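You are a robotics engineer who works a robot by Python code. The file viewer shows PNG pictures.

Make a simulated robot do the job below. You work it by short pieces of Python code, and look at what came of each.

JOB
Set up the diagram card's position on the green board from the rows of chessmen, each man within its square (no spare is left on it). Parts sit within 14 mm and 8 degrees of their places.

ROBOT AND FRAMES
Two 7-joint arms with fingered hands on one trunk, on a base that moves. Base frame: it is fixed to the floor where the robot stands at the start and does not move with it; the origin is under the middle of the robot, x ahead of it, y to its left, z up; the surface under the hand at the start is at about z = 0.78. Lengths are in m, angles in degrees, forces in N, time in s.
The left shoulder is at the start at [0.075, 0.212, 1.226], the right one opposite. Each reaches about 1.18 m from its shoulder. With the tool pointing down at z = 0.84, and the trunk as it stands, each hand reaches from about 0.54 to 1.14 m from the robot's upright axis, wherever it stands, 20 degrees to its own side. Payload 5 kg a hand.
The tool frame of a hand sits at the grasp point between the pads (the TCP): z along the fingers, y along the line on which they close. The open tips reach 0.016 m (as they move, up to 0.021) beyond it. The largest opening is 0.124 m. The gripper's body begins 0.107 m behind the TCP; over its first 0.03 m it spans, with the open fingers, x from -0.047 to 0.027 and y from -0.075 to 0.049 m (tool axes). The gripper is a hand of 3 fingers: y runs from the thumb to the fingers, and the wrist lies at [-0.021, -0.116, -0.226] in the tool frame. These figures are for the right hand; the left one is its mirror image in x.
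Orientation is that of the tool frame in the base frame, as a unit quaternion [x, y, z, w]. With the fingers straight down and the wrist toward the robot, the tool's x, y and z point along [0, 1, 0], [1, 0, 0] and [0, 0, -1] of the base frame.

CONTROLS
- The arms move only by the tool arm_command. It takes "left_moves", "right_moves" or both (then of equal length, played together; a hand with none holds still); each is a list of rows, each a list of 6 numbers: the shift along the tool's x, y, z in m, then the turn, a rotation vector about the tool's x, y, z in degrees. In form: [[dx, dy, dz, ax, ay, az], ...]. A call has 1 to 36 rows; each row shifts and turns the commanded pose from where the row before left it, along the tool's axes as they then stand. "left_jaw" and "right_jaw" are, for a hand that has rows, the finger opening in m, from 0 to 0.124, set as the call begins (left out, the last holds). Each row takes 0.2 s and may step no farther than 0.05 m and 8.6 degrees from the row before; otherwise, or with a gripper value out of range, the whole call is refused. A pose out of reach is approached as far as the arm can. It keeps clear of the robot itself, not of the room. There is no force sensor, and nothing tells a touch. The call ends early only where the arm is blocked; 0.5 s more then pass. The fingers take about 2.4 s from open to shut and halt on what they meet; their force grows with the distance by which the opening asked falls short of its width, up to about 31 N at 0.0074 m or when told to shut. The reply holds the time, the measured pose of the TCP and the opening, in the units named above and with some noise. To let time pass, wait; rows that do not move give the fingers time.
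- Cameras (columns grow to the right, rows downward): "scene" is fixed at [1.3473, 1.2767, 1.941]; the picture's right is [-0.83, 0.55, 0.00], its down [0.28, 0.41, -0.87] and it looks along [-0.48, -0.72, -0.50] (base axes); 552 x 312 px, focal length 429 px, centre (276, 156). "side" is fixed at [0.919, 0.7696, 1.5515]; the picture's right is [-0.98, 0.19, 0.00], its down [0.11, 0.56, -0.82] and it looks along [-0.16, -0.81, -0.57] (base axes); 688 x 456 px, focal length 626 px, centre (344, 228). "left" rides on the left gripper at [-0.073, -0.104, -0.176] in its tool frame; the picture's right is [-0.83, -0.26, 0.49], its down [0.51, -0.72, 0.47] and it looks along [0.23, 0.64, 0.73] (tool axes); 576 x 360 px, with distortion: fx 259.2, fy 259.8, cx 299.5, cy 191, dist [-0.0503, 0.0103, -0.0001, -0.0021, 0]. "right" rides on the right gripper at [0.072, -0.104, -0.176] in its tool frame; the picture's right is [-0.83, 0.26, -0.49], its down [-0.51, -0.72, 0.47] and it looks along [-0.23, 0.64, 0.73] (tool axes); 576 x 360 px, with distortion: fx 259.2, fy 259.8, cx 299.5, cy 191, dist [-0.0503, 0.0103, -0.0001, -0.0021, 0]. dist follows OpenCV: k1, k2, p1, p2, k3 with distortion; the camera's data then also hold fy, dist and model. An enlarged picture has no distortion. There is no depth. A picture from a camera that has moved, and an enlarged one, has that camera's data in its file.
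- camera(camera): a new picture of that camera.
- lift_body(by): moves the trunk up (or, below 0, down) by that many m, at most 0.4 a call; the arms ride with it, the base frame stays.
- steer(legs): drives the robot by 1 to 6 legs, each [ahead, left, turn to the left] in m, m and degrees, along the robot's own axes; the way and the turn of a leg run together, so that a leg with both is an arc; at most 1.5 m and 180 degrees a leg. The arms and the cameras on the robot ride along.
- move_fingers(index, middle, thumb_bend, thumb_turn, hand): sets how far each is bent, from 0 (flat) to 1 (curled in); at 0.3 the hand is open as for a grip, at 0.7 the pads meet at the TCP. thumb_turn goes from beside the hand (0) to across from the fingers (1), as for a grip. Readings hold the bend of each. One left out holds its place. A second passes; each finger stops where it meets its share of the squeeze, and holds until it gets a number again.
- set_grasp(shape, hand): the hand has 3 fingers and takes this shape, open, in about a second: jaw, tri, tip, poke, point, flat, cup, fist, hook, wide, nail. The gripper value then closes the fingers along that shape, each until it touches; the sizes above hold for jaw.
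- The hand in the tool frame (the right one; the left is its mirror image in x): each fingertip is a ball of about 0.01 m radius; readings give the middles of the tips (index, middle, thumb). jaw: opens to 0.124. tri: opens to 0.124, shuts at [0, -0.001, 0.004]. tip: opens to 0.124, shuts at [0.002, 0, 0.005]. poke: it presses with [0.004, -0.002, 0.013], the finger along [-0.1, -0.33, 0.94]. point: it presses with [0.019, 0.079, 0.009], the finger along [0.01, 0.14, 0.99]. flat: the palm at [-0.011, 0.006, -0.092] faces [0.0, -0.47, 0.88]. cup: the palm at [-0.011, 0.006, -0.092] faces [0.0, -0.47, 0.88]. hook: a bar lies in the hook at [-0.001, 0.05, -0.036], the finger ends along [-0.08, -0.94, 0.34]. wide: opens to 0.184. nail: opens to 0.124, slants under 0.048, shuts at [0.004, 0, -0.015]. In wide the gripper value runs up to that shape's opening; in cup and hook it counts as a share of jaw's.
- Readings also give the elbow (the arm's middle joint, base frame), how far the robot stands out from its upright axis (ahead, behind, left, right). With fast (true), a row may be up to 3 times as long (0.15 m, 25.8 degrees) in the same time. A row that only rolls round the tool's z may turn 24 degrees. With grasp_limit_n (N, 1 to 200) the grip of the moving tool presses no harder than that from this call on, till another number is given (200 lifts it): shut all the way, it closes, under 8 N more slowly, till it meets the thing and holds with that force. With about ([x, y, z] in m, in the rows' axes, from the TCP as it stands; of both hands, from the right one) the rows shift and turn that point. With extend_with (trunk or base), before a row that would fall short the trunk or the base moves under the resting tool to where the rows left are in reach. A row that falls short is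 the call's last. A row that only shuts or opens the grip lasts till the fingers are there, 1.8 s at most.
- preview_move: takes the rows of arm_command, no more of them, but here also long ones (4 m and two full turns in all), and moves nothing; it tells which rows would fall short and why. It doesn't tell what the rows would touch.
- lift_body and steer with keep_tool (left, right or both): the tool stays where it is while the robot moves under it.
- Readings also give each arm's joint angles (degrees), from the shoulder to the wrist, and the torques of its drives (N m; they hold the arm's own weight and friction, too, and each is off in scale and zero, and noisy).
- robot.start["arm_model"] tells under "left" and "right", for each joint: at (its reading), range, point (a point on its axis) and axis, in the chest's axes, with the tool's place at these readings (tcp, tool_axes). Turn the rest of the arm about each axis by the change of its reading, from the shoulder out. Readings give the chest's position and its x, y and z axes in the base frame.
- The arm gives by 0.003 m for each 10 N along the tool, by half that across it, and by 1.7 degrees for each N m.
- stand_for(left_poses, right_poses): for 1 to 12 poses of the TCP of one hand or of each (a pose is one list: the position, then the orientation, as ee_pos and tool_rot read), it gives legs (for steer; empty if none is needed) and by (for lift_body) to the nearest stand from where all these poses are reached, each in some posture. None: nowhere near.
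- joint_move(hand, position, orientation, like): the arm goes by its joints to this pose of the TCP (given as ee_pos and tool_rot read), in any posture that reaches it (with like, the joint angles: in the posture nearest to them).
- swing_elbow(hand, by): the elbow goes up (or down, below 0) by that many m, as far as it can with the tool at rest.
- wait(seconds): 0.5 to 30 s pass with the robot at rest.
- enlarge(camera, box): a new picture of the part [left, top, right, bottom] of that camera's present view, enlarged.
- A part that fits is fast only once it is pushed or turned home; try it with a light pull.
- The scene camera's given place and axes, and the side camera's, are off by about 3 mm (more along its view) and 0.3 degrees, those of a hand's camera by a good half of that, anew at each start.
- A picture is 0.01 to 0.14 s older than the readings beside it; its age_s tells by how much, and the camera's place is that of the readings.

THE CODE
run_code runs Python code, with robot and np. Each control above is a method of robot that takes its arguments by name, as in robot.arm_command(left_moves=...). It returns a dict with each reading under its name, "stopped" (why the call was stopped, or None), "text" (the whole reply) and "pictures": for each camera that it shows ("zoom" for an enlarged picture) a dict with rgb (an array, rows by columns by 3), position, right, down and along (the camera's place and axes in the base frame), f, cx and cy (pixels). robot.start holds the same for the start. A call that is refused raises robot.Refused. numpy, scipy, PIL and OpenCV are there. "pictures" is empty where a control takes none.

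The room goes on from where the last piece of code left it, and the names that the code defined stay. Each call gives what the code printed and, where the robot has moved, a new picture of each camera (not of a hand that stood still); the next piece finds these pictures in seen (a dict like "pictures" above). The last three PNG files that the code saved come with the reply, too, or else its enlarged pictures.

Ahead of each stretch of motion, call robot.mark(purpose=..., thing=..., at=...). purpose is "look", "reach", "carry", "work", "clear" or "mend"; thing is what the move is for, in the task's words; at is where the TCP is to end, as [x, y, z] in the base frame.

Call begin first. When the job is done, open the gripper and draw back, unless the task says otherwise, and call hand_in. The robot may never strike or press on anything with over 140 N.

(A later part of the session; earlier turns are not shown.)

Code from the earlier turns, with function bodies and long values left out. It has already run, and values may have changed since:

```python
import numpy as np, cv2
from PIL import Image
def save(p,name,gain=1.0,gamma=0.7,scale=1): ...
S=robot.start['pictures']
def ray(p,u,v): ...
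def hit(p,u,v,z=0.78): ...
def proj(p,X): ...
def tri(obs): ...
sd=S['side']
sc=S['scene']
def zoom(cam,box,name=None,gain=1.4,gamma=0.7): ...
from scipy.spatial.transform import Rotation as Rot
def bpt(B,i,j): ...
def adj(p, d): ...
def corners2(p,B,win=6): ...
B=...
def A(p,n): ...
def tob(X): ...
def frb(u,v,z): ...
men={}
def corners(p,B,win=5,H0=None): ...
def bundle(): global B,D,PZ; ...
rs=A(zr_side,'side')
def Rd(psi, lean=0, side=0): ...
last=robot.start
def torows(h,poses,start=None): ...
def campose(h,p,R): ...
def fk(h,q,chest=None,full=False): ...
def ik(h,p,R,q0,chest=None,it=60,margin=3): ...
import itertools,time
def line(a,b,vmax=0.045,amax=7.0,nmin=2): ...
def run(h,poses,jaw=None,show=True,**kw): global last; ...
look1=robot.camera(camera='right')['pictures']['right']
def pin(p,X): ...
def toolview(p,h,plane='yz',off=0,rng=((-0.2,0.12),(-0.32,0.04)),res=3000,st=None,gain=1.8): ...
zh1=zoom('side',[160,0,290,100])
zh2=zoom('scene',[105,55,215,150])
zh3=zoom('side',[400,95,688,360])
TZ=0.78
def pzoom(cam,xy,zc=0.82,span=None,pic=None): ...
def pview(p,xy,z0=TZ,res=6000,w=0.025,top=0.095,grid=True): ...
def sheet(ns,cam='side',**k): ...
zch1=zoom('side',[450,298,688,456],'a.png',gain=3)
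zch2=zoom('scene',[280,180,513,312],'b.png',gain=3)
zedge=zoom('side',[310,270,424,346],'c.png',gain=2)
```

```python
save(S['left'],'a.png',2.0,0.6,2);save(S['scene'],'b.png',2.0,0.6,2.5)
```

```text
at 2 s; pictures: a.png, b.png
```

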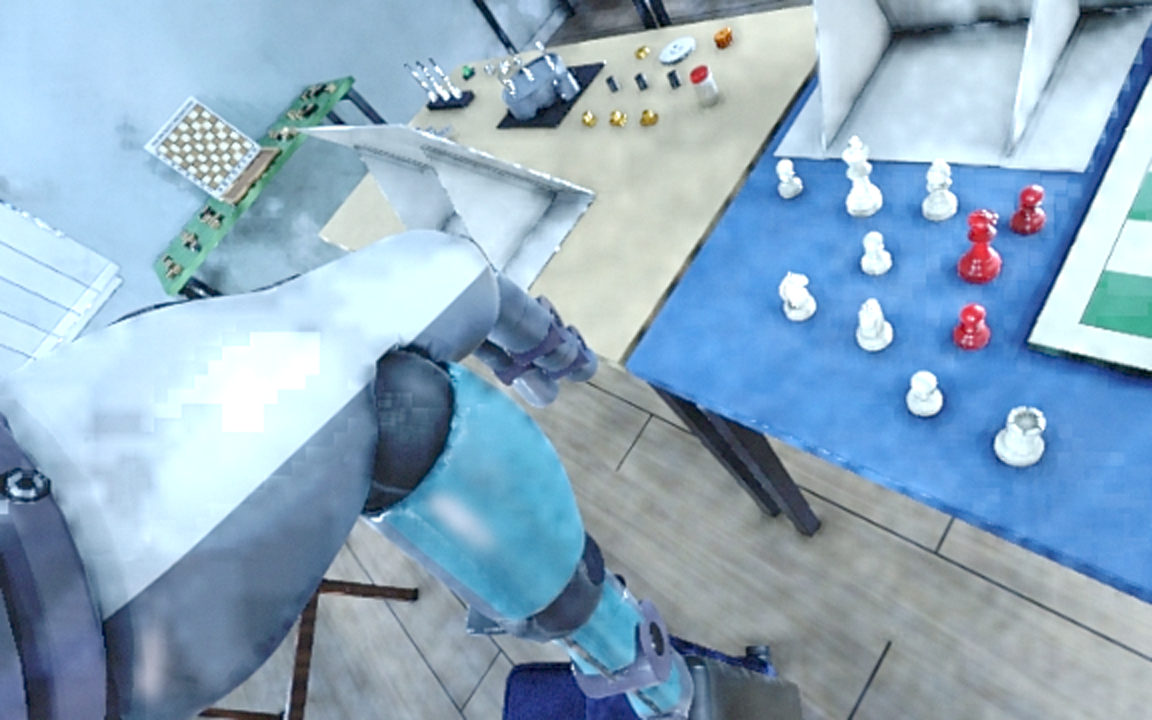

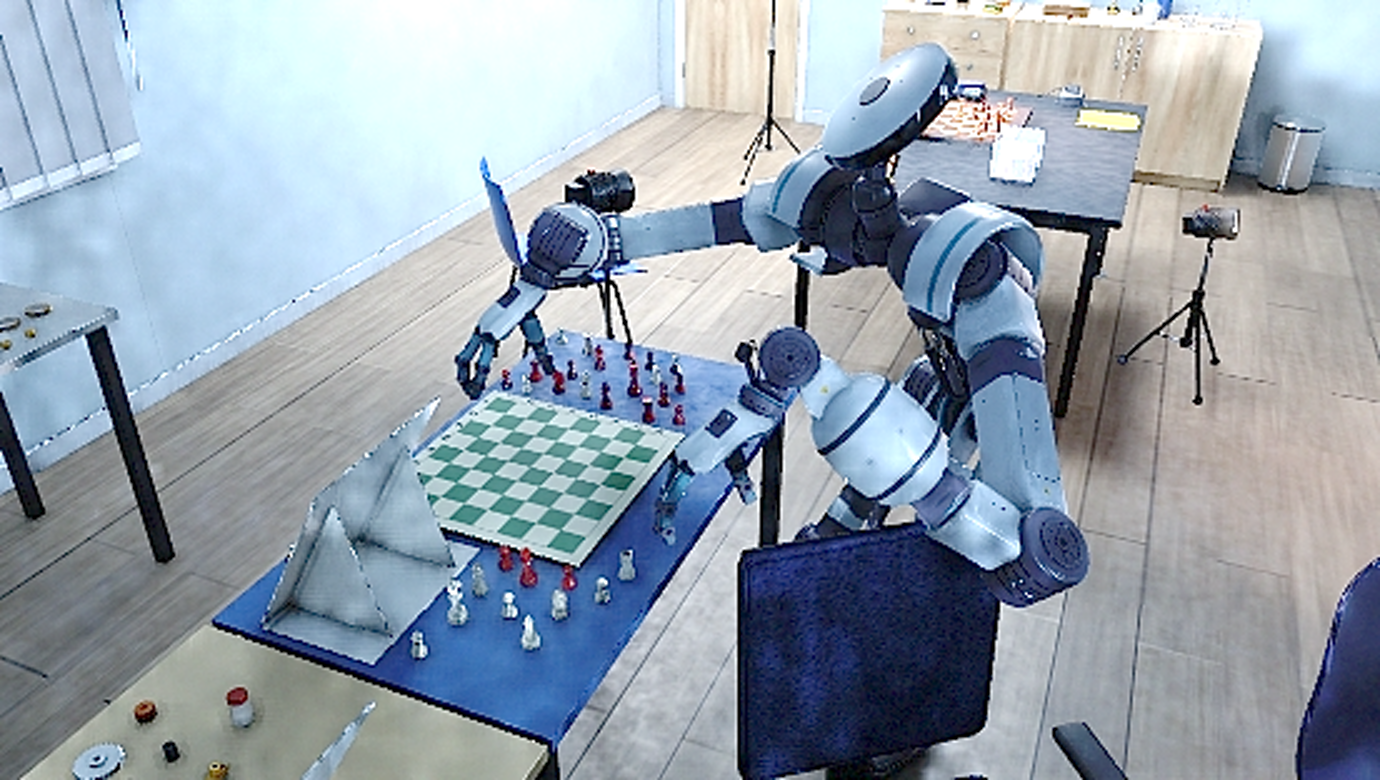

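```python
c1=A(zch1,'side');c2=A(zch2,'scene');lA=A(S['left'],'left')
X,e=tri([(c1,200,213),(c2,41,97)]);print('corner',X,e)
X2,e=tri([(c1,200,213),(c2,41,97),(lA,400,343)]);print('corner3',X2,e)
for z in (X[2],):
    print(hit(c1,688,257,z),hit(c2,210,68,z),hit(c2,280,58,z))
print('left cam',hit(lA,399,343,X[2]),hit(lA,347,330,X[2]),hit(lA,255,333,0.48))
ze=A(zedge,'side');top=hit(ze,334.5,328.5,B[2]);print('corner top',top,tob(top))
for dz in (0.010,0.012,0.014): print(dz,proj(ze,top-[0,0,dz]))
save(zedge['rgb'][290:390,270:400],'a.png',2,0.6,8)
```

```text
corner [0.5965 0.2739 0.9431] [np.float64(0.000424901935581886), np.float64(0.0004249019355817024)]
corner3 [0.5798 0.2489 0.9161] [np.float64(0.00258914739159256), np.float64(0.0031464047597548356), np.float64(0.0014881905227486008)]
[0.4015 0.3365 0.9431] [0.3229 0.3643 0.9431] [0.2072 0.4077 0.9431]
left cam [0.5788 0.2439 0.9431] [0.6054 0.2857 0.9431] [0.786  0.7305 0.48  ]
corner top [0.733  0.0013 0.7941] [0.2232 0.2244 0.7941]
0.01 [[333.8405 353.8345]]
0.012 [[333.7094 358.8693]]
0.014 [[333.5786 363.8935]]
at 2 s; pictures: a.png
```

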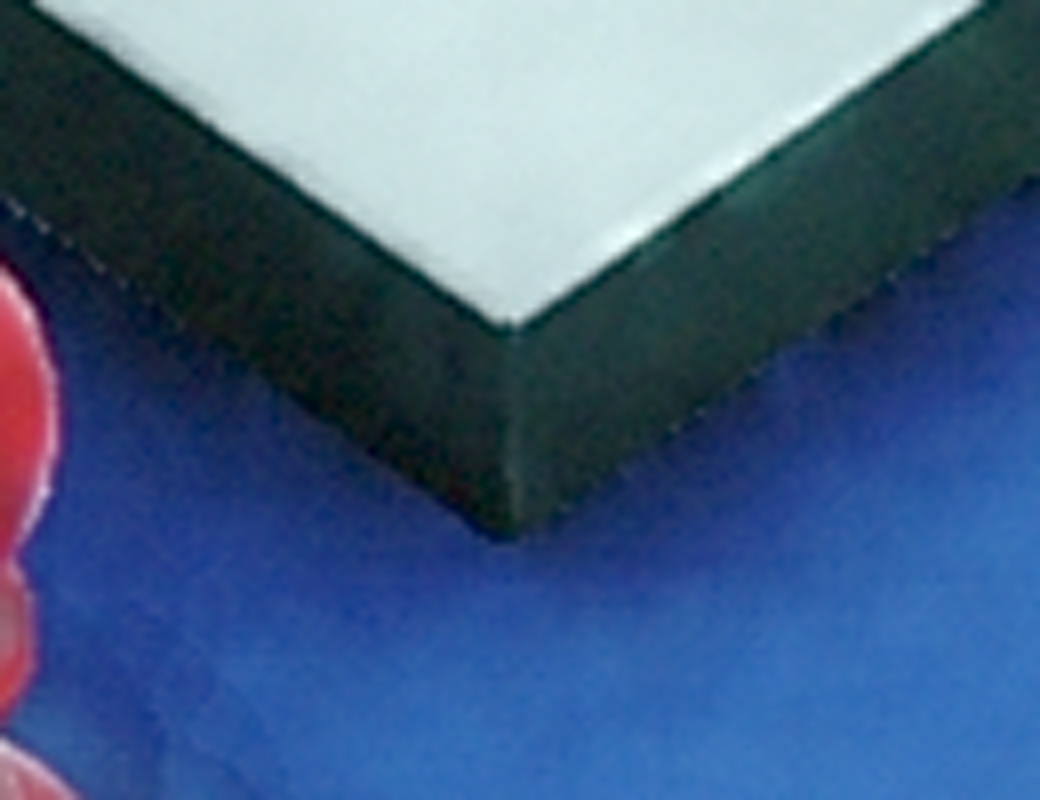

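```python
ball=[(34.5+7.7*np.sin(a),7.7*np.cos(a)) for a in np.linspace(-1.0,1.5,12)]
PROF=dict(P=[(0,11.6),(3,11.8),(7,11.8),(10,10.5),(14,6.7),(15,6.5),(18,4),(22.5,3.6),(24,7.2),(27,4)]+ball,
 R=[(0,13.4),(3,13.6),(8,13.6),(11,12),(14,9.5),(17,8.4),(35,7),(37,8.7),(39,9.7),(47,9.7)],
 B=[(0,13.1),(3,13.3),(9,13.3),(12,12),(17,9),(18,8.7),(22,6),(30,4.6),(32.5,9),(34,9),(36.5,6.5),(38,5.5),(41,8),(45,8.7),(50,7.5),(54,5),(56.5,2.5),(58.5,3.7),(60,2)],
 Q=[(0,14.6),(3,14.8),(10,14.8),(13,13.5),(18.5,10),(19.5,9.7),(24,7),(42,5),(45.5,9.7),(48.5,7),(51,5.8),(57,6.8),(62,9.5),(64,6),(68,2.4),(70,2.4),(71.5,0.5)],
 K=[(0,15.5),(3,15.7),(10,15.7),(14,14),(19,10.7),(20,10.4),(25,7.7),(42,5.5),(45.5,10.4),(49,7.8),(52,6.7),(61,8.5),(67,11),(71,4),(83,3)],
 N=[(0,13.3),(3,13.5),(8,13.5),(11,12.8),(15,10.8)])
PROF={k:np.array(v)/1000 for k,v in PROF.items()}
th_=np.linspace(0,2*np.pi,40,endpoint=False);circ=np.stack([np.cos(th_),np.sin(th_),0*th_],1)
def silh(p,kind,X,ss=4):
    rings=[proj(p,X+[0,0,h]+r*circ) for h,r in PROF[kind]]
    allp=np.vstack(rings);o=allp.min(0)-4;sz=((allp.max(0)+4-o)*ss).astype(int)
    m=np.zeros(sz[::-1],np.uint8)
    for a,b in zip(rings[:-1],rings[1:]):
        cv2.fillConvexPoly(m,cv2.convexHull(np.round((np.vstack([a,b])-o)*ss*16).astype(np.int32)),1,shift=4)
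    c=max(cv2.findContours(m,cv2.RETR_EXTERNAL,cv2.CHAIN_APPROX_NONE)[0],key=len)[:,0].astype(float)/ss+o
    k=max(3,len(c)//150);t=np.roll(c,-k,0)-np.roll(c,k,0);n=np.stack([t[:,1],-t[:,0]],1);n/=np.linalg.norm(n,axis=1)[:,None]+1e-9
    st=max(1,len(c)//220);c=c[::st];n=n[::st]
    if kind=='N':
        up=proj(p,X+[0,0,0.02])[0]-proj(p,X)[0];up/=np.linalg.norm(up)
        keep=(c-proj(p,X+[0,0,0.011])[0])@up<0;c=c[keep];n=n[keep]
    return c,n
from scipy.ndimage import map_coordinates
def fitman(p,kind,X,rng=0.006,draw=None):
    X=np.array(X,float);im=np.sqrt(p['rgb'].astype(np.float32))
    scale=p['f']/np.linalg.norm(X-p['position'])
    for it in range(2):
        c,n=silh(p,kind,X);sig=max(0.9,scale*0.0004)*(1.5 if it==0 else 1)
        g=cv2.GaussianBlur(im,(0,0),sig);gx=cv2.Sobel(g,cv2.CV_32F,1,0)/8;gy=cv2.Sobel(g,cv2.CV_32F,0,1)/8
        Rr=rng*scale if it==0 else max(2,0.001*scale);step=Rr/14 if it==0 else Rr/10
        sx,sy=np.meshgrid(np.arange(-Rr,Rr+1e-6,step),np.arange(-Rr,Rr+1e-6,step));sh=np.stack([sx.ravel(),sy.ravel()],1)
        mx=(c[None,:,0]+sh[:,0,None]).astype(np.float32);my=(c[None,:,1]+sh[:,1,None]).astype(np.float32)
        gn=cv2.remap(gx,mx,my,cv2.INTER_LINEAR)*n[None,:,0,None]+cv2.remap(gy,mx,my,cv2.INTER_LINEAR)*n[None,:,1,None]
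        sc_=np.tanh(np.linalg.norm(gn,axis=2)*sig/0.8).mean(1);k=sc_.argmax()
        hc=0.008 if kind=='N' else 0.02
        uv=proj(p,X+[0,0,hc])[0]+sh[k];X=hit(p,*uv,X[2]+hc)-[0,0,hc]
    if draw is not None:
        for a in silh(p,kind,X)[0][::2]: cv2.circle(draw,tuple(np.round(a).astype(int).tolist()),0,(255,255,0),-1)
    return X,sc_[k],uv,hc
TZ=B[2]-0.0115
men['wP8']=hit(A(look1,'right'),250,182,TZ+0.03)
pos={};OBS={}
for n,X in men.items():
    if n=='wP8': continue
    X0=np.array([X[0],X[1],TZ]);out=[];OBS[n]=[]
    for cam in('side','scene'):
        base=A(S[cam],cam);uv=proj(base,X0+[0,0,0.04])[0];H,W=base['rgb'].shape[:2];w=W/6;h=H/6
        x0=int(np.clip(uv[0]-w/2,0,W-w-1));y0=int(np.clip(uv[1]-h/2,0,H-h-1))
        z=robot.enlarge(camera=cam,box=[x0,y0,int(x0+w),int(y0+h)])['pictures']['zoom']
        Xf,s,uv,hc=fitman(A(z,cam),n[1],X0 if not out else out[0][0],rng=0.012 if not out else 0.005);out.append((Xf,s));OBS[n].append((cam,z,uv,hc,s))
    pos[n]=out[0][0]
    print(n,out[0][0][:2],round(out[0][1],2),'scene diff mm',np.round((out[1][0]-out[0][0])[:2]*1000,1),round(out[1][1],2),'vs before',np.round((X0-pos[n])[:2]*1000,1))
print(men['wP8'],tob(men['wP8']))
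# tripod and blue chair
for z in (0.3,0.6,0.9,1.2): print(z,hit(A(sc,'scene'),240,76,z))
print(tri([(A(sc,'scene'),243,112),(A(sd,'side'),487,100)]))
save(S['side'],'a.png',1.5,0.7,2)
```

```text
rP1 [ 0.5683 -0.6341] 0.92 scene diff mm [0.9 0.7] 0.95 vs before [-0.  -1.6]
wP1 [ 0.5408 -0.591 ] 0.75 scene diff mm [-0.2 -0.3] 0.82 vs before [2.5 8.2]
rR1 [ 0.5005 -0.63  ] 0.94 scene diff mm [1.1 0.6] 0.97 vs before [-0.9 -2.1]
rP2 [ 0.4297 -0.5958] 0.93 scene diff mm [0.2 0.3] 0.98 vs before [-0.4 -0.8]
wP2 [ 0.374  -0.7533] 0.74 scene diff mm [0.9 1.3] 0.72 vs before [1.4 3. ]
wR1 [ 0.3448 -0.6731] 0.67 scene diff mm [ 0.6 -0. ] 0.84 vs before [-1.3 -2.4]
rB1 [ 0.3577 -0.5965] 0.92 scene diff mm [0.3 0.2] 0.98 vs before [-3.7 -7.6]
wB1 [ 0.443  -0.5034] 0.69 scene diff mm [0.5 0.5] 0.71 vs before [-1.9 -4.1]
rB2 [ 0.4304 -0.4402] 0.94 scene diff mm [0.5 0.1] 0.96 vs before [-0.6 -0.8]
rK [ 0.3517 -0.4563] 0.82 scene diff mm [-0.  -0.4] 0.92 vs before [-1.5 -1.9]
rP3 [ 0.28   -0.6019] 0.87 scene diff mm [-0.1 -0.5] 0.98 vs before [-0.1 -1. ]
rP4 [ 0.2644 -0.5336] 0.83 scene diff mm [0.3 0.3] 0.91 vs before [-1.1 -2.2]
wP3 [ 0.2866 -0.4722] 0.77 scene diff mm [0.5 1.1] 0.8 vs before [-0.6 -1.2]
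wP4 [ 0.2247 -0.4898] 0.7 scene diff mm [ 0.2 -0.6] 0.69 vs before [2.9 4.6]
rP5 [ 0.2644 -0.4118] 0.95 scene diff mm [-0.  -0.4] 0.98 vs before [5.7 9.9]
rR2 [ 0.3837 -0.347 ] 0.91 scene diff mm [ 0.5 -0.2] 0.95 vs before [3.9 7.4]
rP6 [ 0.3361 -0.3036] 0.72 scene diff mm [0.7 0.8] 0.97 vs before [0.8 0.7]
rN1 [ 0.4818 -0.554 ] 0.93 scene diff mm [ 0.4 -0.3] 0.98 vs before [-0.  -6.1]
rN2 [ 0.3219 -0.3844] 0.92 scene diff mm [0.6 0. ] 0.98 vs before [ 4.9 10.8]
wP5 [1.0267 0.0406] 0.96 scene diff mm [-0.1  0. ] 0.98 vs before [-0.1  0.6]
wK [ 0.9474 -0.0003] 0.79 scene diff mm [-0.5 -0.3] 0.85 vs before [-0.5 -1.1]
wB2 [ 0.892  -0.0408] 0.97 scene diff mm [-0.1 -0.3] 0.87 vs before [-0.3  0.2]
rP7 [ 0.8299 -0.076 ] 0.92 scene diff mm [0.1 0.3] 0.94 vs before [0.3 0.5]
rQ [ 0.8147 -0.0209] 0.93 scene diff mm [0.3 0.6] 0.95 vs before [-0.1  0.3]
wP6 [0.8747 0.0352] 0.97 scene diff mm [-0.1 -0.3] 0.93 vs before [-0.1 -0.2]
rP8 [0.7631 0.0248] 0.95 scene diff mm [0.2 0. ] 0.92 vs before [0.1 0.5]
wP7 [0.734  0.0847] 0.98 scene diff mm [-0.2 -0.3] 0.98 vs before [0.2 1. ]
wR2 [0.6714 0.0557] 0.85 scene diff mm [-0.1  0.2] 0.97 vs before [1.7 2. ]
wN1 [0.808  0.0801] 1.0 scene diff mm [-0.5 -0.9] 0.97 vs before [2.6 6. ]
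wN2 [0.8761 0.1144] 0.99 scene diff mm [-0.4 -0.5] 0.98 vs before [-0.4 -0.4]
wQ [ 0.4427 -0.7006] 0.73 scene diff mm [1.3 1. ] 0.69 vs before [1.1 1.4]
[ 1.1217 -0.2675  0.8126] [ 0.3999 -0.214   0.8126]
0.3 [-0.8811 -2.8554  0.3   ]
0.6 [-0.4726 -2.0989  0.6   ]
0.9 [-0.0642 -1.3425  0.9   ]
1.2 [ 0.3443 -0.586   1.2   ]
(array([ 0.0014, -1.2137,  0.6555]), [np.float64(0.024537910247827605), np.float64(0.024537910247827734)])
at 2 s; pictures: a.png
```

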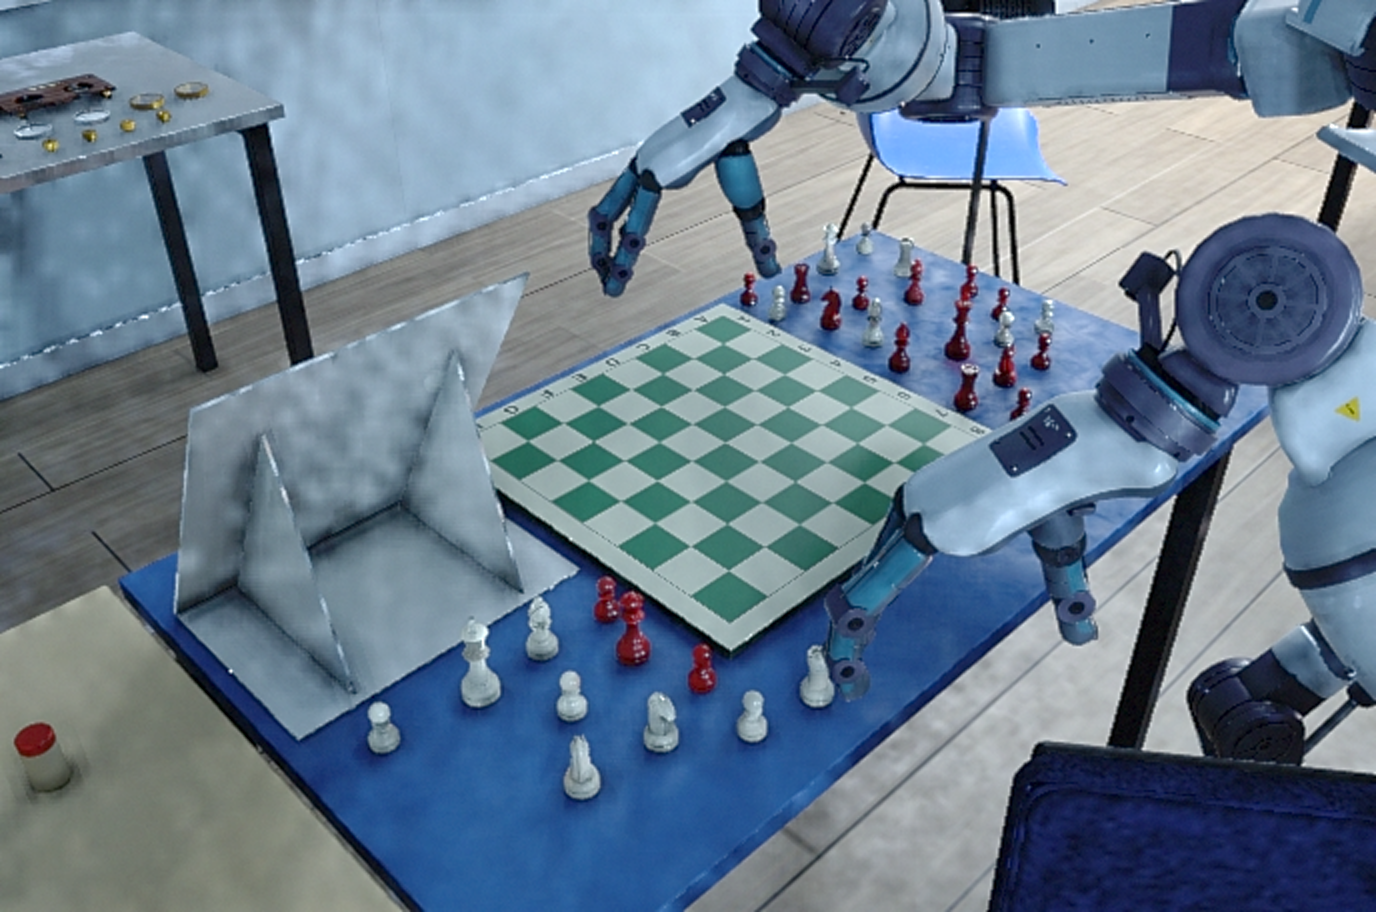

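```python
def sq(name,Bm=None):
    return bpt(B if Bm is None else Bm,'abcdefgh'.index(name[0])+0.5,int(name[1])-0.5)
TG=dict(c8='rR',g8='rK',a7='rP',d7='rQ',f7='rP',d6='rB',f6='rN',g6='rP',b5='rP',h5='rP',g5='wN',d4='wP',f4='wP',a3='wP',b3='wQ',h3='wP',b2='wB',g2='wP',e1='wR',g1='wK')
t0=time.time()
def pv(h,poses,**k): return robot.preview_move(**{h+'_moves':torows(h,poses)},**k)['text']
psis=list(range(-130,51,20))
locs={**{n:pos[n] for n in('rP6','rN2','rR2','rK','wP3','rB2','wQ','wP2','rP1','wK','wN2','wP7','rP7')},**{n:sq(n) for n in('a7','c8','g8','g1','h3','b2')}}
print(psis)
for n,X in locs.items():
    out=[]
    for psi in psis:
        t=pv('right',[(np.array([0.7,-0.35,1.0]),Rd(-20)),(np.array([X[0],X[1],0.92]),Rd(psi)),(np.array([X[0],X[1],0.815]),Rd(psi))])
        out.append('ok' if 'every row' in t else 'XX')
    print(n,' '.join(out),round(time.time()-t0))
    if time.time()-t0>100: break
print(t)
```

```text
[-130, -110, -90, -70, -50, -30, -10, 10, 30, 50]
rP6 XX XX XX XX XX XX XX XX XX XX 5
rN2 XX XX XX XX XX XX XX XX XX XX 10
rR2 ok XX XX XX XX XX XX XX XX ok 14
rK ok XX XX XX XX XX XX XX ok ok 19
wP3 XX XX XX XX XX XX XX XX ok ok 23
rB2 ok ok ok XX XX XX XX ok ok XX 26
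wQ ok ok ok ok ok ok ok XX XX XX 30
wP2 ok ok ok ok ok ok ok XX XX XX 33
rP1 ok ok ok ok ok ok ok XX XX XX 37
wK XX XX XX ok ok ok ok ok ok XX 42
wN2 XX XX ok ok ok ok ok ok ok XX 45
wP7 ok ok ok ok ok ok ok ok ok ok 48
rP7 ok ok ok ok ok ok ok ok ok XX 50
a7 ok ok ok XX XX XX XX XX XX ok 54
c8 ok ok ok ok ok XX XX XX ok ok 58
g8 ok ok ok ok ok ok ok ok ok ok 60
g1 ok ok ok ok ok ok ok ok XX XX 63
h3 ok ok ok ok ok ok ok ok ok XX 66
b2 ok ok ok ok ok ok ok ok XX XX 68
right hand would fall short: row 2, 3 (row 2: joint 7 at its end (1 is at the shoulder); short by 0.064 m and 26.0 degrees; another posture of the arm reaches the last pose; with extend_with the robot looks for a place from which the rows are in reach)
right fingertips at the last pose, as now bent (base frame): [[0.649, -0.452, 0.81], [0.667, -0.466, 0.81], [0.613, -0.507, 0.811]]
at 2 s; pictures: scene, side
```

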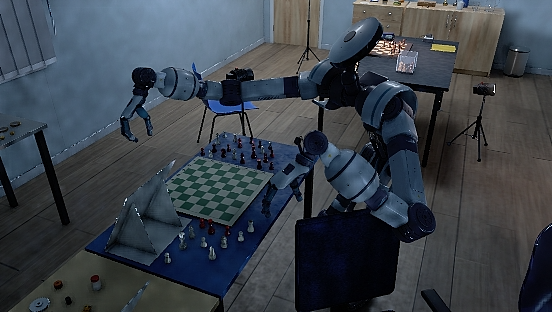

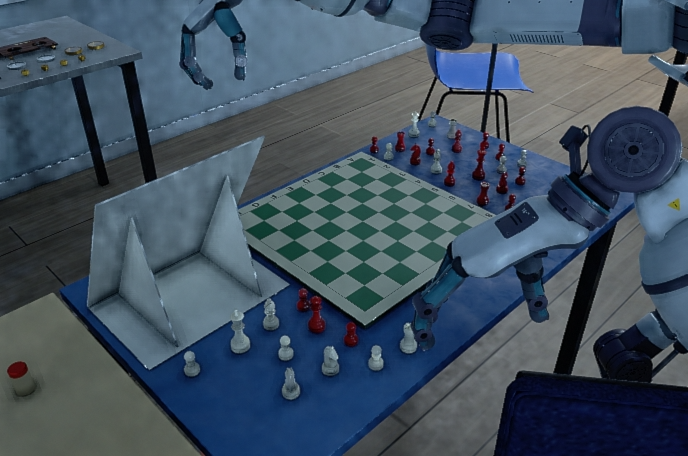

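```python
def P7(X,z,psi): return [float(X[0]),float(X[1]),z]+Rd(psi).as_quat().tolist()
for n,X,psi in (('rK',pos['rK'],-50),('rN2',pos['rN2'],-47),('a7',sq('a7'),-30)):
    print(n,pv('right',[(np.array([0.7,-0.35,1.0]),Rd(-20)),(np.array([X[0],X[1],0.92]),Rd(psi)),(np.array([X[0],X[1],0.815]),Rd(psi))]))
far=[P7(pos['wK'],0.84,0),P7(sq('g1'),0.85,-20),P7(sq('h3'),0.82,-10),P7(pos['wN2'],0.815,-4),P7(pos['wQ'],0.84,-50)]
near1=[P7(pos['rK'],0.84,-50),P7(pos['rK'],0.95,-50),P7(sq('a7'),0.825,-30),P7(sq('a7'),0.92,-30),P7(sq('c8'),0.92,-20)]
near2=[P7(pos['rN2'],0.815,-47),P7(pos['rN2'],0.92,-47)]
for L in (far+near1,far+near1+near2):
    r=robot.stand_for(right_poses=L);print(r['text'])
```

```text
rK right hand would fall short: row 2, 3 (row 2: joint 4 at its end (1 is at the shoulder); short by 0.158 m and 12.0 degrees; the last pose is in reach with the trunk moved by 0.05 m; with extend_with the robot looks for a place from which the rows are in reach)
right fingertips at the last pose, as now bent (base frame): [[0.378, -0.476, 0.81], [0.361, -0.491, 0.81], [0.33, -0.431, 0.811]]
rN2 right hand would fall short: row 2, 3 (row 2: joint 4 at its end (1 is at the shoulder); short by 0.201 m and 14.0 degrees; the last pose is in reach with the trunk moved by 0.1 m; with extend_with the robot looks for a place from which the rows are in reach)
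right fingertips at the last pose, as now bent (base frame): [[0.35, -0.402, 0.81], [0.333, -0.418, 0.81], [0.299, -0.36, 0.811]]
a7 right hand would fall short: row 2, 3 (row 2: joint 4 at its end (1 is at the shoulder); short by 0.08 m and 3.0 degrees; the last pose is in reach with the trunk moved by 0.05 m; with extend_with the robot looks for a place from which the rows are in reach)
right fingertips at the last pose, as now bent (base frame): [[0.487, -0.31, 0.81], [0.476, -0.33, 0.81], [0.427, -0.284, 0.811]]
legs: [[0.075, 0.15, 0.0]]
by: 0.1
legs: [[0.0, 0.225, 0.0]]
by: -0.1
at 2 s; pictures: scene, side
```

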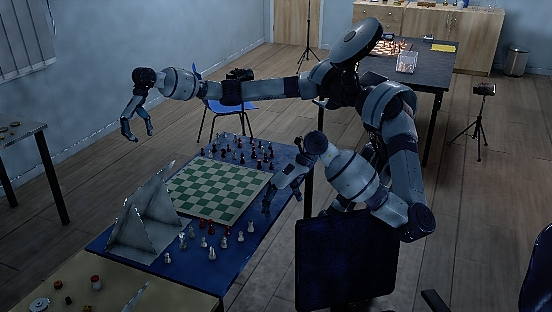

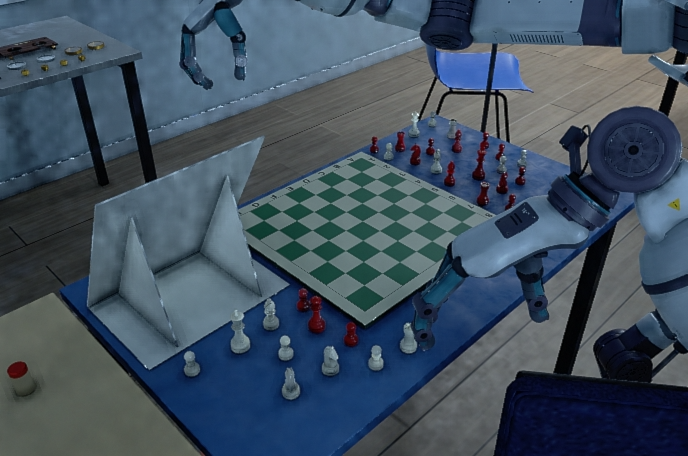

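```python
q=list(robot.start['right_joint angles'])
for j4 in (10,20,30,40,60,118,130,136,140,144):
    q[3]=j4;P_,Q,pts,axs=fk('right',q,full=True);print(j4,round(np.linalg.norm(pts[5]-pts[1]),3),round(np.linalg.norm(pts[6]-pts[1]),3))
print('wrist pts in tool',[(Q.T@(pts[k]-P_)).round(3) for k in (5,6)],'shoulder',pts[1])
for L,nm in ((far,'far'),(near1,'near1'),(near2,'near2')):
    print(nm,robot.stand_for(right_poses=L)['text'].replace('\n',' '))
sh0=pts[1]
for dz in (0,0.07,0.14):
    print(dz,[round(np.linalg.norm(np.array(p[:3])+Rot.from_quat(p[3:]).apply([-0.021,-0.116,-0.226])-sh0-[0,0,dz]),3) for p in far+near1+near2])
```

```text
10 0.923 0.927
20 0.918 0.925
30 0.907 0.917
40 0.889 0.902
60 0.833 0.851
118 0.536 0.568
130 0.455 0.489
136 0.413 0.447
140 0.384 0.419
144 0.354 0.39
wrist pts in tool [array([-0.021, -0.116, -0.225]), array([-0.021, -0.083, -0.182])] shoulder [ 0.0754 -0.212   1.2254]
far legs: [[0.075, 0.0, 0.0]] by: 0.0
near1 legs: [[-0.075, 0.075, 0.0]] by: 0.0
near2 legs: [[-0.075, 0.075, 0.0]] by: 0.1
0 [np.float64(0.796), np.float64(0.711), np.float64(0.69), np.float64(0.774), np.float64(0.522), np.float64(0.297), np.float64(0.256), np.float64(0.325), np.float64(0.285), np.float64(0.331), np.float64(0.26), np.float64(0.2)]
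0.07 [np.float64(0.813), np.float64(0.729), np.float64(0.712), np.float64(0.794), np.float64(0.548), np.float64(0.34), np.float64(0.278), np.float64(0.367), np.float64(0.312), np.float64(0.354), np.float64(0.313), np.float64(0.236)]
0.14 [np.float64(0.835), np.float64(0.753), np.float64(0.739), np.float64(0.819), np.float64(0.58), np.float64(0.391), np.float64(0.314), np.float64(0.417), np.float64(0.351), np.float64(0.389), np.float64(0.373), np.float64(0.286)]
at 2 s; pictures: scene, side
```

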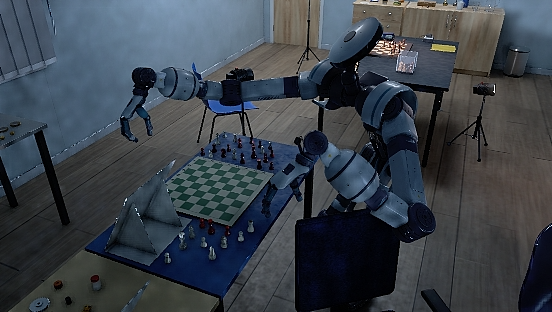

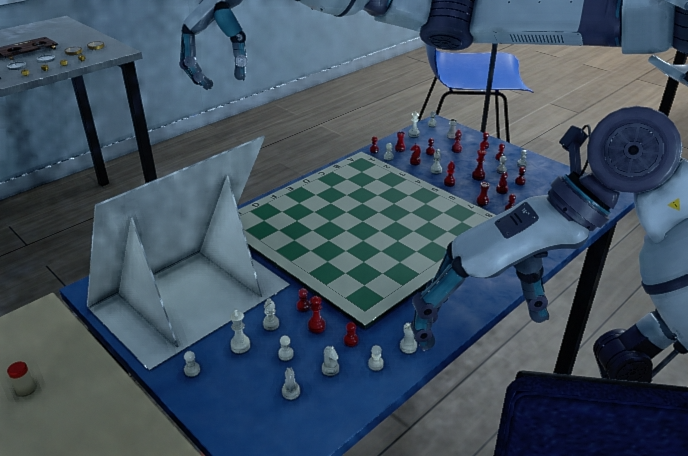

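```python
def chain(pts,n=4):
    pts=np.array(pts,float);return np.vstack([np.linspace(a,b,n,endpoint=False) for a,b in zip(pts[:-1],pts[1:])]+[pts[-1:]])
def handspheres(o):
    y=o/2+0.0105;d=y-0.032
    th=chain([(0.0005,-y-.0005,.0047,.0105),(0.0005,-y-.014,-.020,.0135),(0.002,-.052-.55*d,-.062,.016),(0.003,-.040,-.10,.021),(0,-.035,-.125,.018)])
    ix=chain([(.008,y+.0005,.0045,.0105),(.011,y+.013-.15*d,-.011,.013),(.014,.052+.55*d,-.042,.014),(.017,.037,-.097,.014)])
    md=chain([(-.0155,y,.0055,.0105),(-.0155,y+.016-.15*d,-.008,.013),(-.015,.058+.55*d,-.039,.014),(-.013,.040,-.097,.014)])
    palm=np.vstack([chain([(x,.022,-.102,.018),(x,-.065,-.148,.024)],4) for x in(-.032,-.01,.012)])
    rest=np.array([(-.021,-.075,-.17,.047),(-.021,-.116,-.226,.07),(.072,-.104,-.176,.03),(.04,-.095,-.178,.025)])
    return np.vstack([th,ix,md,palm,rest])
ENV={}
for k,v in PROF.items():
    if k=='N': v=np.array([(0,13.5),(50,13.5),(56,7)])/1000
    h=np.unique(np.concatenate([v[:,0],np.arange(0,v[-1,0],0.003)]));ENV[k]=np.stack([h,np.interp(h,v[:,0],v[:,1])],1)
def clr_man(C_,r,kind,X,swept=True):
    rho=np.hypot(C_[:,0]-X[0],C_[:,1]-X[1])[:,None];e=ENV[kind]
    dz=C_[:,2,None]-X[2]-e[None,:,0]
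    if swept: dz=np.maximum(dz,0)
    return (np.hypot(np.maximum(rho-e[None,:,1],0),dz).min(1)-r).min()
from scipy.spatial import cKDTree
def quad(a,b,c,n=40):
    s,t=np.meshgrid(np.linspace(0,1,n),np.linspace(0,1,n));return a+np.outer(s.ravel(),b-a)+np.outer(t.ravel(),c-a)
def trg(a,b,c,n=30):
    s,t=np.meshgrid(np.linspace(0,1,n),np.linspace(0,1,n));m=(s+t<=1.0001).ravel();return (a+np.outer(s.ravel(),b-a)+np.outer(t.ravel(),c-a))[m]
cardpts=np.vstack([quad(frb(.238,-.166,.783),frb(.544,-.166,.783),frb(.238,.007,1.083),60),quad(frb(.238,-.166,.787),frb(.544,-.166,.787),frb(.238,.05,.787))]+[trg(frb(u,-.166,.785),frb(u,-.025,1.02),frb(u,.04,.785)) for u in(.298,.481)])
cardT=cKDTree(cardpts)
def clr_card(C_,r): return (cardT.query(C_)[0]-r).min()
GH=dict(P=0.027,R=0.031,B=0.038,Q=0.054,K=0.054,N=0.027)
OFF=np.array([-0.0037,0.002,0.005])   # gripped point in the tool frame
OPEN=0.034
def tcp_for(X,kind,psi):
    R=Rd(psi);return np.array(X)+[0,0,GH[kind]]-R.apply(OFF),R
HS=handspheres(OPEN)
def world(p,R,hs=None):
    hs=HS if hs is None else hs
    return p+R.apply(hs[:,:3]),hs[:,3]
PS=np.arange(-130,51,5)
LOC={**{n:(X,n[1]) for n,X in pos.items()},**{s:(sq(s),k[1]) for s,k in TG.items()}}
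LN=list(LOC);LI={n:i for i,n in enumerate(LN)}
CL=np.full((len(LN),len(LN),len(PS)),0.05);CC=np.zeros((len(LN),len(PS)))
for a,(X,k) in LOC.items():
    for m,psi in enumerate(PS):
        p,R=tcp_for(X,k,psi);Cs,r=world(p,R)
        CC[LI[a],m]=min(clr_card(Cs+[0,0,dz],r) for dz in(0,0.04,0.08,0.12))
        for b,(Y,kb) in LOC.items():
            if a!=b and np.linalg.norm((X-Y)[:2])<0.14: CL[LI[a],LI[b],m]=min(0.05,clr_man(Cs,r,kb,Y))
np.set_printoptions(linewidth=220)
print('     ',' '.join('%4d'%p for p in PS[::2]))
for a in pos:
    c=np.minimum(CL[LI[a],:len(pos)].min(0),CC[LI[a]]);print('%5s'%a,' '.join('%4d'%(x*1000) for x in c[::2]))
for a in TG:
    c=np.minimum(CL[LI[a]].min(0),CC[LI[a]]);print('%5s'%a,' '.join('%4d'%(x*1000) for x in c[::2]),' card',int(CC[LI[a]].min()*1000))
```

```text
-130 -120 -110 -100  -90  -80  -70  -60  -50  -40  -30  -20  -10    0   10   20   30   40   50
  rP1   20   27   25   19   13    6    0   -3   -4   -2    2    7    4    1    2    6   13   20   20
  wP1  -10  -12   -9   -1   -4   -7   -6   -3   -9  -11   -7    0    3    9   12    5   -1   -6   -7
  rR1    1    2    6   11   13    9    8    9   14   11    8    8   11    6    1   -1    0    2   -3
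  rP2   -3    0    6   13   21   25   19   14   12   12   13    9    8    1   -2   -3   -1   -3   -6
  wP2   17   20   26   32   26   21   19   19   21   26   32   33   25   19   15   15   17   11   10
  wR1   28   22   17   14   13   16   21   21   21   24   29   29   26   25   28   31   24   18   14
  rB1   15   14   15   14   11   11   14   19   25   19   16   15   16   15   12   12   14   19   25
  wB1   27   20   13    6    0   -2   -3    0   -3   -6   -5   -1    5   12   19   25   28   21   15
  rB2   15    9    4    2    4    4    0    0    3    8   15   22   20   14   11   10   12   17   24
   rK   23   27   31   32   27   23   20   20   21   23   28   25   23   24   24   21   20   22   26
  rP3   31   33   26   20   15   11   10   12   16   19   14   12   12   13    9    8   11   16   21
  rP4   15   10    7    6    9   11    7    6    2    1    3    8   14   20   22   15    9    5    4
  wP3    4    6    5    2    1    5    6    6    8   12    4   -1   -5   -4   -3   -9   -9   -4    3
  wP4   15   22   19   12    6    0   -1    0    1   -3   -4   -1    3    3    6    3    0    1    6
  rP5    0    6    9    4    3    5    5    1    0    4   10    3   -2   -6   -6   -2   -7   -9   -7
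  rR2    0    2    8   16   23   26   20   14   10    8    8   11   16   18   12    6    3    2    5
  rP6   11   10   11    9    6    3    0   -1    1   -1   -4   -3    1    8   16   23   29   33   26
  rN1    3    3    7   11   12   12    8    2    0    0    4    5    6   10   15   15   10    8    8
  rN2    1    6   12    6    3    4    3    0    0    4   12   18   11    7    5    6    5    2    2
  wP5   12   18   20   15   11   10   14    7    5    9   15   18   19   20   22   18    8  -12  -31
   wK    9   10   14   20   26   31   36   40   41   38   35   34   35   32   26   21   17   -1  -19
  wB2    0    4   11   18   26   23   21   22   27   25   19   14    9    2   -1   -1    2   -2  -22
  rP7   10   15   14    6   -1   -8  -12   -9   -3    4   12   17   11    7    6    8    5    2    3
   rQ   23   19   17   16   16   18   15   13   14   16   18   22   21   20   21   24   29   33   30
  wP6    6    6   10   11    8    9    9    8    6    7    7    2    2    6   13   22   17   13   12
  rP8    1    0    3    8   11    4    0   -1    1   -2   -6   -3    2   11    6    2    0    1    0
  wP7    1    7   14    9    5    5    8    5    2    4    3    3    6    1    0    1    2    4    8
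  wR2   16   21   27   33   39   45   45   40   36   29   22   16   12    9    9   12    8    6    7
  wN1   10    7    7   10   15   21   21   19   19   21   17   14    9    5    5    8    3    1    2
  wN2    2    7   15   19   17   14   15   18   23   29   37   33   25   18   12    7    5    6   10
   wQ   33   33   36   40   45   50   50   50   50   50   48   45   44   41   36   33   32   33   32
   c8   35   42   45   42   37   29   21   13    6    2    1    3    0   -3   -1    4   12   20   28  card 197
   g8   25   24   26   23   21   21   24   27   32   36   40   44   49   50   50   49   44   39   35  card 95
   a7   18   20   25   31   38   45   50   49   48   49   46   44   44   37   31   26   23   22   24  card 268
   d7   20   15   10    5    0   -1    0    2   -2   -4   -2    2    7   12   16   21   25   30   35  card 129
   f7   13    7    0   -7  -13  -13  -13  -11  -13  -13  -13   -8   -1    5    7   10   10    3   -1  card 55
   d6   32   29   23   16    8    1   -6  -12  -13  -11   -4    2   10   16   22   27   27   22   17  card 111
   f6   -3    0    6   12   12    6    0   -4   -5   -3    0    2   -1   -5   -8   -7   -3   -9  -12  card 17
   g6  -13  -13   -8   -7  -13  -13  -13  -11  -13  -13  -13   -8   -1    4   -2   -9  -13  -13  -12  card -4
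   b5   48   45   41   34   29   27   27   26   23   22   26   32   40   48   45   44   45   43   45  card 193
   h5  -27  -26   -9   -1    5   10   15   20   24   21   18   13   10    4   -2   -9  -13  -13  -12  card -27
   g5  -28  -27   -9    9    6    6    0   -4   -5   -3    0    3    0   -5   -8   -7   -3   -9  -12  card -28
   d4   38   36   34   35   39   43   38   34   33   35   39   44   42   38   37   37   37   34   33  card 86
   f4  -11    4    3    0    0    4    9   16   24   29   33   38   39   33   25   18   10    4    0  card -11
   a3  -13   -5    2    9   16   22   23   16   10    6    5    4   -3  -11  -13  -13   -8  -13  -13  card 234
   b3    9   10   10    5    0   -1    0    2   -2   -4   -2    2    7   12   16   13   10    9   10  card 185
   h3  -57  -65  -60  -51  -39  -22  -25  -10    2   16   13    8    3    1    0    0   -1   -2   -4  card -65
   b2   31   29   23   16    8    1   -6  -12  -13  -11   -4    2   10   16   19   23   27   22   17  card 191
   g2  -14  -27  -31  -22  -13  -14  -14  -10  -13  -13  -13   -5    1    7   12   17   18   13   10  card -31
   e1   28   32   38   45   50   50   50   50   50   50   47   39   32   27   25   26   24   21   21  card 72
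   g1   37   27   17   13   18   16   13   10    9   10   12   15   19   24   28   33   33   29   24  card 13
at 2 s; pictures: none, as the robot has not moved
```

```python
SH=[np.array([0.0754,-0.212,1.2254]),np.array([0.035,-0.212,1.36])]
def reachpen(SHs):
    RP=np.zeros((len(SHs),len(LN),len(PS)))
    for ph,sh in enumerate(SHs):
        for a,(X,k) in LOC.items():
            az=np.degrees(np.arctan2(X[1],X[0]));rr=np.hypot(X[0],X[1])
            for m,psi in enumerate(PS):
                p,R=tcp_for(X,k,psi);w=p+R.apply([-0.021,-0.116,-0.226]);w2=w.copy();w2[2]=0.895+GH[k]+0.005+0.226
                d1=np.linalg.norm(w-sh);d2=np.linalg.norm(w2-sh)
                pen=0
                if d2<0.372 or d1>0.885: pen+=50
                pen+=max(0,0.41-d2)*5+max(0,d1-0.84)*5
                if psi>az+(40 if rr>0.66 else 65) or psi<az-(65 if rr>0.85 else 85): pen+=50
                pen+=0.0006*abs(psi-(az-5))
                RP[ph,LI[a],m]=pen
    return RP
RP=reachpen(SH)
for n,ps in dict(rN1=-108,rN2=-47,wN1=16,wN2=-4).items(): RP[:,LI[n]]+=np.where(abs(PS-ps)>7,50,0.01*abs(PS-ps))
RP[:,LI['g5']]+=0.002*abs(PS+57);RP[:,LI['f6']]+=0.002*abs(PS+57)
XY=np.array([LOC[n][0][:2] for n in LN]);DPS=abs(PS[:,None]-PS[None])
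def cpen(c): return (np.maximum(0,0.018-c)/0.008)**2*0.25+np.where(c<0.004,5,0)
CLp=cpen(CL);CCp=cpen(CC-0.012)
def evalplan(order,asg,k,present0=None,start=(np.array([0.93,-0.405]),0),back=False,RPx=None):
    RPx=RP if RPx is None else RPx
    pres=np.zeros(len(LN),bool)
    if present0 is None: pres[:len(pos)]=True
    else: pres[[LI[n] for n in present0]]=True
    xy=start[0];cost=0.0064*abs(PS-start[1])*0.5;bps=[];first=True
    for t,s in enumerate(order):
        ph=int(t>=k)
        for loc,pick in((LI[asg[s]],True),(LI[s],False)):
            if pick: pres[loc]=False
            node=CLp[loc][pres].max(0)+CCp[loc]+RPx[ph,loc]
            d=np.linalg.norm(XY[loc]-xy);xy=XY[loc]
            if first: cost=cost+node+d;first=False
            else:
                M=cost[:,None]+np.maximum(d,DPS*0.0064)+DPS*0.002
                if back: bps.append(M.argmin(0))
                cost=M.min(0)+node
            if not pick: pres[loc]=True
    if not back: return cost.min()
    m=[cost.argmin()]
    for b in bps[::-1]: m.append(b[m[-1]])
    return cost.min(),PS[m[::-1]].reshape(-1,2)
def anneal(order,asg,k,pool,T0=0.6,N=20000,seed=0,**kw):
    rg=np.random.default_rng(seed);order=list(order);asg=dict(asg);c=evalplan(order,asg,k,**kw);best=(c,order,asg,k)
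    for it in range(N):
        T=T0*(0.01/T0)**(it/N);o=list(order);a=dict(asg);kk=k;x=rg.random()
        if x<0.4: s=o.pop(rg.integers(len(o)));o.insert(rg.integers(len(o)+1),s)
        elif x<0.6: i,j=rg.integers(len(o),size=2);o[i],o[j]=o[j],o[i]
        elif x<0.93:
            s=o[rg.integers(len(o))];opts=[n for n in pool if n[:2]==TG[s] and n!=a[s]]
            if not opts: continue
            n=opts[rg.integers(len(opts))]
            other=[s2 for s2 in o if a[s2]==n]
            if other:
                a[other[0]]=a[s]
                if rg.random()<0.5: i,j=o.index(s),o.index(other[0]);o[i],o[j]=o[j],o[i]
            a[s]=n
        else: kk=int(np.clip(k+rg.choice([-1,1]),0,len(o)))
        c2=evalplan(o,a,kk,**kw)
        if c2<c or rg.random()<np.exp((c-c2)/T):
            order,asg,k,c=o,a,kk,c2
            if c<best[0]: best=(c,order,asg,k)
    return best
def showplan(order,asg,k,present0=None,**kw):
    c,ps=evalplan(order,asg,k,present0=present0,back=True,**kw);pres=set(present0 or pos);print('cost',round(c,2),'lift before step',k)
    for t,(s,(a,b)) in enumerate(zip(order,ps)):
        pres.discard(asg[s]);ii=[LI[n] for n in pres];ma=list(PS).index(a);mb=list(PS).index(b)
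        print(t,asg[s],a,'clr %d card %d reach %.2f'%(CL[LI[asg[s]],ii,ma].min()*1000,CC[LI[asg[s]],ma]*1000,RP[int(t>=k),LI[asg[s]],ma]),'->',s,b,'clr %d card %d reach %.2f'%(CL[LI[s],ii,mb].min()*1000,CC[LI[s],mb]*1000,RP[int(t>=k),LI[s],mb]));pres.add(s)
    return ps
asg0=dict(c8='rR1',g8='rK',a7='rP2',d7='rQ',f7='rP3',d6='rB2',f6='rN1',g6='rP8',b5='rP1',h5='rP7',g5='wN2',d4='wP1',f4='wP5',a3='wP2',b3='wQ',h3='wP6',b2='wB1',g2='wP7',e1='wR1',g1='wK')
order0='h3 g2 g1 g5 h5 g6 f4 d7 a3 b5 b2 b3 e1 d4 f6 f7 d6 a7 c8 g8'.split()
t0=time.time();res_=[]
for seed in range(3):
    res_.append(anneal(order0,asg0,8,list(pos),N=14000,seed=seed));print(res_[-1][0],time.time()-t0)
best=min(res_,key=lambda r:r[0]);PSI=showplan(*best[1:])
```

```text
15.720181981741483 23.04783821105957
15.485208641635506 45.7106294631958
15.344310058584576 63.100913286209106
cost 15.34 lift before step 2
0 wP5 10 clr 23 card 22 reach 0.23 -> g2 -5 clr 50 card 54 reach 0.01
1 wK -5 clr 35 card 47 reach 0.00 -> g1 -5 clr 21 card 81 reach 0.01
2 rQ -5 clr 20 card 85 reach 0.00 -> d7 -5 clr 50 card 230 reach 0.01
3 rB2 -5 clr 17 card 450 reach 0.03 -> d6 5 clr 19 card 217 reach 0.02
4 rK 10 clr 24 card 525 reach 0.13 -> g8 -5 clr 50 card 132 reach 0.00
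5 rP8 -5 clr 16 card 133 reach 0.00 -> g6 -5 clr 49 card 76 reach 0.01
6 wN2 -5 clr 22 card 145 reach 0.07 -> g5 -5 clr 16 card 65 reach 0.11
7 wP6 -5 clr 17 card 83 reach 0.00 -> h3 -40 clr 30 card 16 reach 0.01
8 rP7 -65 clr 46 card 25 reach 0.03 -> h5 -65 clr 17 card 34 reach 0.03
9 wR2 -65 clr 44 card 204 reach 0.04 -> e1 -65 clr 50 card 98 reach 0.02
10 rP1 -95 clr 16 card 364 reach 0.03 -> b5 -65 clr 50 card 264 reach 0.02
11 wP2 -65 clr 18 card 612 reach 0.00 -> a3 -65 clr 50 card 292 reach 0.01
12 wQ -65 clr 50 card 527 reach 0.00 -> b3 -65 clr 27 card 242 reach 0.01
13 wP1 -65 clr 17 card 381 reach 0.01 -> d4 -65 clr 36 card 153 reach 0.02
14 rP2 -65 clr 16 card 476 reach 0.00 -> f7 -60 clr 16 card 149 reach 0.02
15 wP7 -60 clr 19 card 187 reach 0.04 -> f4 -60 clr 16 card 77 reach 0.02
16 rR2 -100 clr 16 card 367 reach 0.05 -> c8 -100 clr 42 card 236 reach 0.04
17 rP6 -110 clr 11 card 395 reach 0.16 -> a7 -110 clr 44 card 276 reach 0.04
18 wB1 -115 clr 16 card 374 reach 0.04 -> b2 -110 clr 23 card 209 reach 0.04
19 rN1 -110 clr 14 card 372 reach 0.05 -> f6 -95 clr 15 card 80 reach 0.12
at 2 s; pictures: none, as the robot has not moved
```

```python
RPn=RP.copy();RPn[1]=RP[0]
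res2=[anneal(best[1],best[2],20,list(pos),N=12000,seed=s,RPx=RPn) for s in range(2)]
b2_=min(res2,key=lambda r:r[0]);_=showplan(b2_[1],b2_[2],20,RPx=RPn)
```

```text
cost 66.24 lift before step 20
0 wP5 10 clr 23 card 22 reach 0.23 -> g2 -10 clr 50 card 56 reach 0.01
1 wK -10 clr 35 card 46 reach 0.00 -> g1 -15 clr 17 card 87 reach 0.01
2 wP2 -35 clr 29 card 669 reach 0.02 -> a3 -35 clr 50 card 353 reach 0.01
3 rP2 -35 clr 13 card 535 reach 0.01 -> g6 -20 clr 50 card 79 reach 0.00
4 wN2 -5 clr 22 card 145 reach 0.01 -> g5 -5 clr 16 card 65 reach 0.11
5 rQ -5 clr 20 card 85 reach 0.00 -> d7 25 clr 50 card 228 reach 0.03
6 rK 50 clr 26 card 522 reach 50.07 -> g8 -15 clr 50 card 133 reach 0.00
7 rP8 -25 clr 20 card 126 reach 0.01 -> f7 -55 clr 16 card 146 reach 0.02
8 wR2 -50 clr 36 card 201 reach 0.03 -> e1 -50 clr 50 card 121 reach 0.01
9 wQ -50 clr 50 card 552 reach 0.01 -> b3 -50 clr 34 card 271 reach 0.01
10 rR1 -50 clr 14 card 463 reach 0.00 -> c8 -75 clr 25 card 290 reach 0.03
11 rP3 -130 clr 31 card 546 reach 0.09 -> a7 -115 clr 23 card 272 reach 0.05
12 wB1 -115 clr 16 card 374 reach 0.04 -> b2 -110 clr 23 card 209 reach 0.04
13 rP1 -110 clr 25 card 359 reach 0.03 -> b5 -110 clr 41 card 203 reach 0.04
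14 rB2 -115 clr 50 card 350 reach 0.04 -> d6 -105 clr 19 card 126 reach 0.05
15 wP1 -105 clr 47 card 352 reach 0.03 -> d4 -105 clr 34 card 103 reach 0.04
16 rN1 -105 clr 50 card 372 reach 0.06 -> f6 -95 clr 15 card 80 reach 0.12
17 wP7 -60 clr 19 card 187 reach 0.04 -> f4 -60 clr 16 card 77 reach 0.02
18 rP7 -65 clr 46 card 25 reach 0.03 -> h5 -60 clr 20 card 31 reach 0.02
19 wP6 -45 clr 13 card 75 reach 0.03 -> h3 -40 clr 30 card 16 reach 0.01
at 2 s; pictures: none, as the robot has not moved
```

```python
RPa=RP.copy()
for n in('wP5','wK','wN2','wP6'): RPa[1,LI[n]]+=50
_ev=evalplan
def evalplan(order,asg,k,**kw):
    r=_ev(order,asg,k,**kw)
    if not kw.get('back') and kw.get('present0') is None and asg[order[0]] not in('wP7','wP6','rP8','rP7'): r+=3
    return r
res3=[anneal(best[1],best[2],8,list(pos),N=14000,seed=s,RPx=RPa) for s in range(3)]
print([round(r[0],2) for r in res3])
b3=min(res3,key=lambda r:r[0]);PSI=showplan(*b3[1:],RPx=RPa)
evalplan=_ev
```

```text
[np.float64(15.79), np.float64(15.77), np.float64(15.62)]
cost 15.62 lift before step 10
0 wP6 15 clr 17 card 93 reach 0.01 -> g2 15 clr 50 card 48 reach 0.03
1 rQ 15 clr 22 card 93 reach 0.01 -> d7 20 clr 50 card 228 reach 0.04
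2 rP8 -5 clr 16 card 133 reach 0.00 -> g6 -5 clr 50 card 76 reach 0.01
3 wN2 -5 clr 22 card 145 reach 0.01 -> g5 -5 clr 16 card 65 reach 0.11
4 wK -5 clr 35 card 47 reach 0.00 -> g1 -15 clr 17 card 87 reach 0.01
5 wQ -45 clr 50 card 562 reach 0.01 -> b3 -45 clr 50 card 282 reach 0.00
6 wP2 -55 clr 20 card 628 reach 0.01 -> a3 -55 clr 24 card 310 reach 0.01
7 rP2 -65 clr 16 card 476 reach 0.00 -> f7 -65 clr 22 card 152 reach 0.03
8 rP7 -65 clr 46 card 25 reach 0.03 -> h5 -60 clr 20 card 31 reach 0.02
9 wP7 -60 clr 19 card 187 reach 0.04 -> f4 -60 clr 16 card 77 reach 0.02
10 wB1 -115 clr 16 card 374 reach 0.04 -> b2 -110 clr 23 card 209 reach 0.04
11 rP1 -110 clr 25 card 359 reach 0.03 -> b5 -110 clr 41 card 203 reach 0.04
12 rP4 -130 clr 15 card 527 reach 0.04 -> a7 -115 clr 23 card 272 reach 0.05
13 wP3 -115 clr 16 card 491 reach 0.17 -> d4 -110 clr 34 card 102 reach 0.05
14 rN1 -110 clr 14 card 372 reach 0.05 -> f6 -95 clr 15 card 80 reach 0.12
15 rB2 -95 clr 43 card 358 reach 0.03 -> d6 -100 clr 16 card 134 reach 0.04
16 rR2 -100 clr 16 card 367 reach 0.05 -> c8 -100 clr 42 card 236 reach 0.04
17 rK -110 clr 37 card 427 reach 0.05 -> g8 -40 clr 36 card 135 reach 0.02
18 wR2 -40 clr 50 card 199 reach 0.02 -> e1 -40 clr 50 card 141 reach 0.00
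19 wP1 -40 clr 33 card 428 reach 0.01 -> h3 -40 clr 30 card 16 reach 0.01
at 2 s; pictures: none, as the robot has not moved
```

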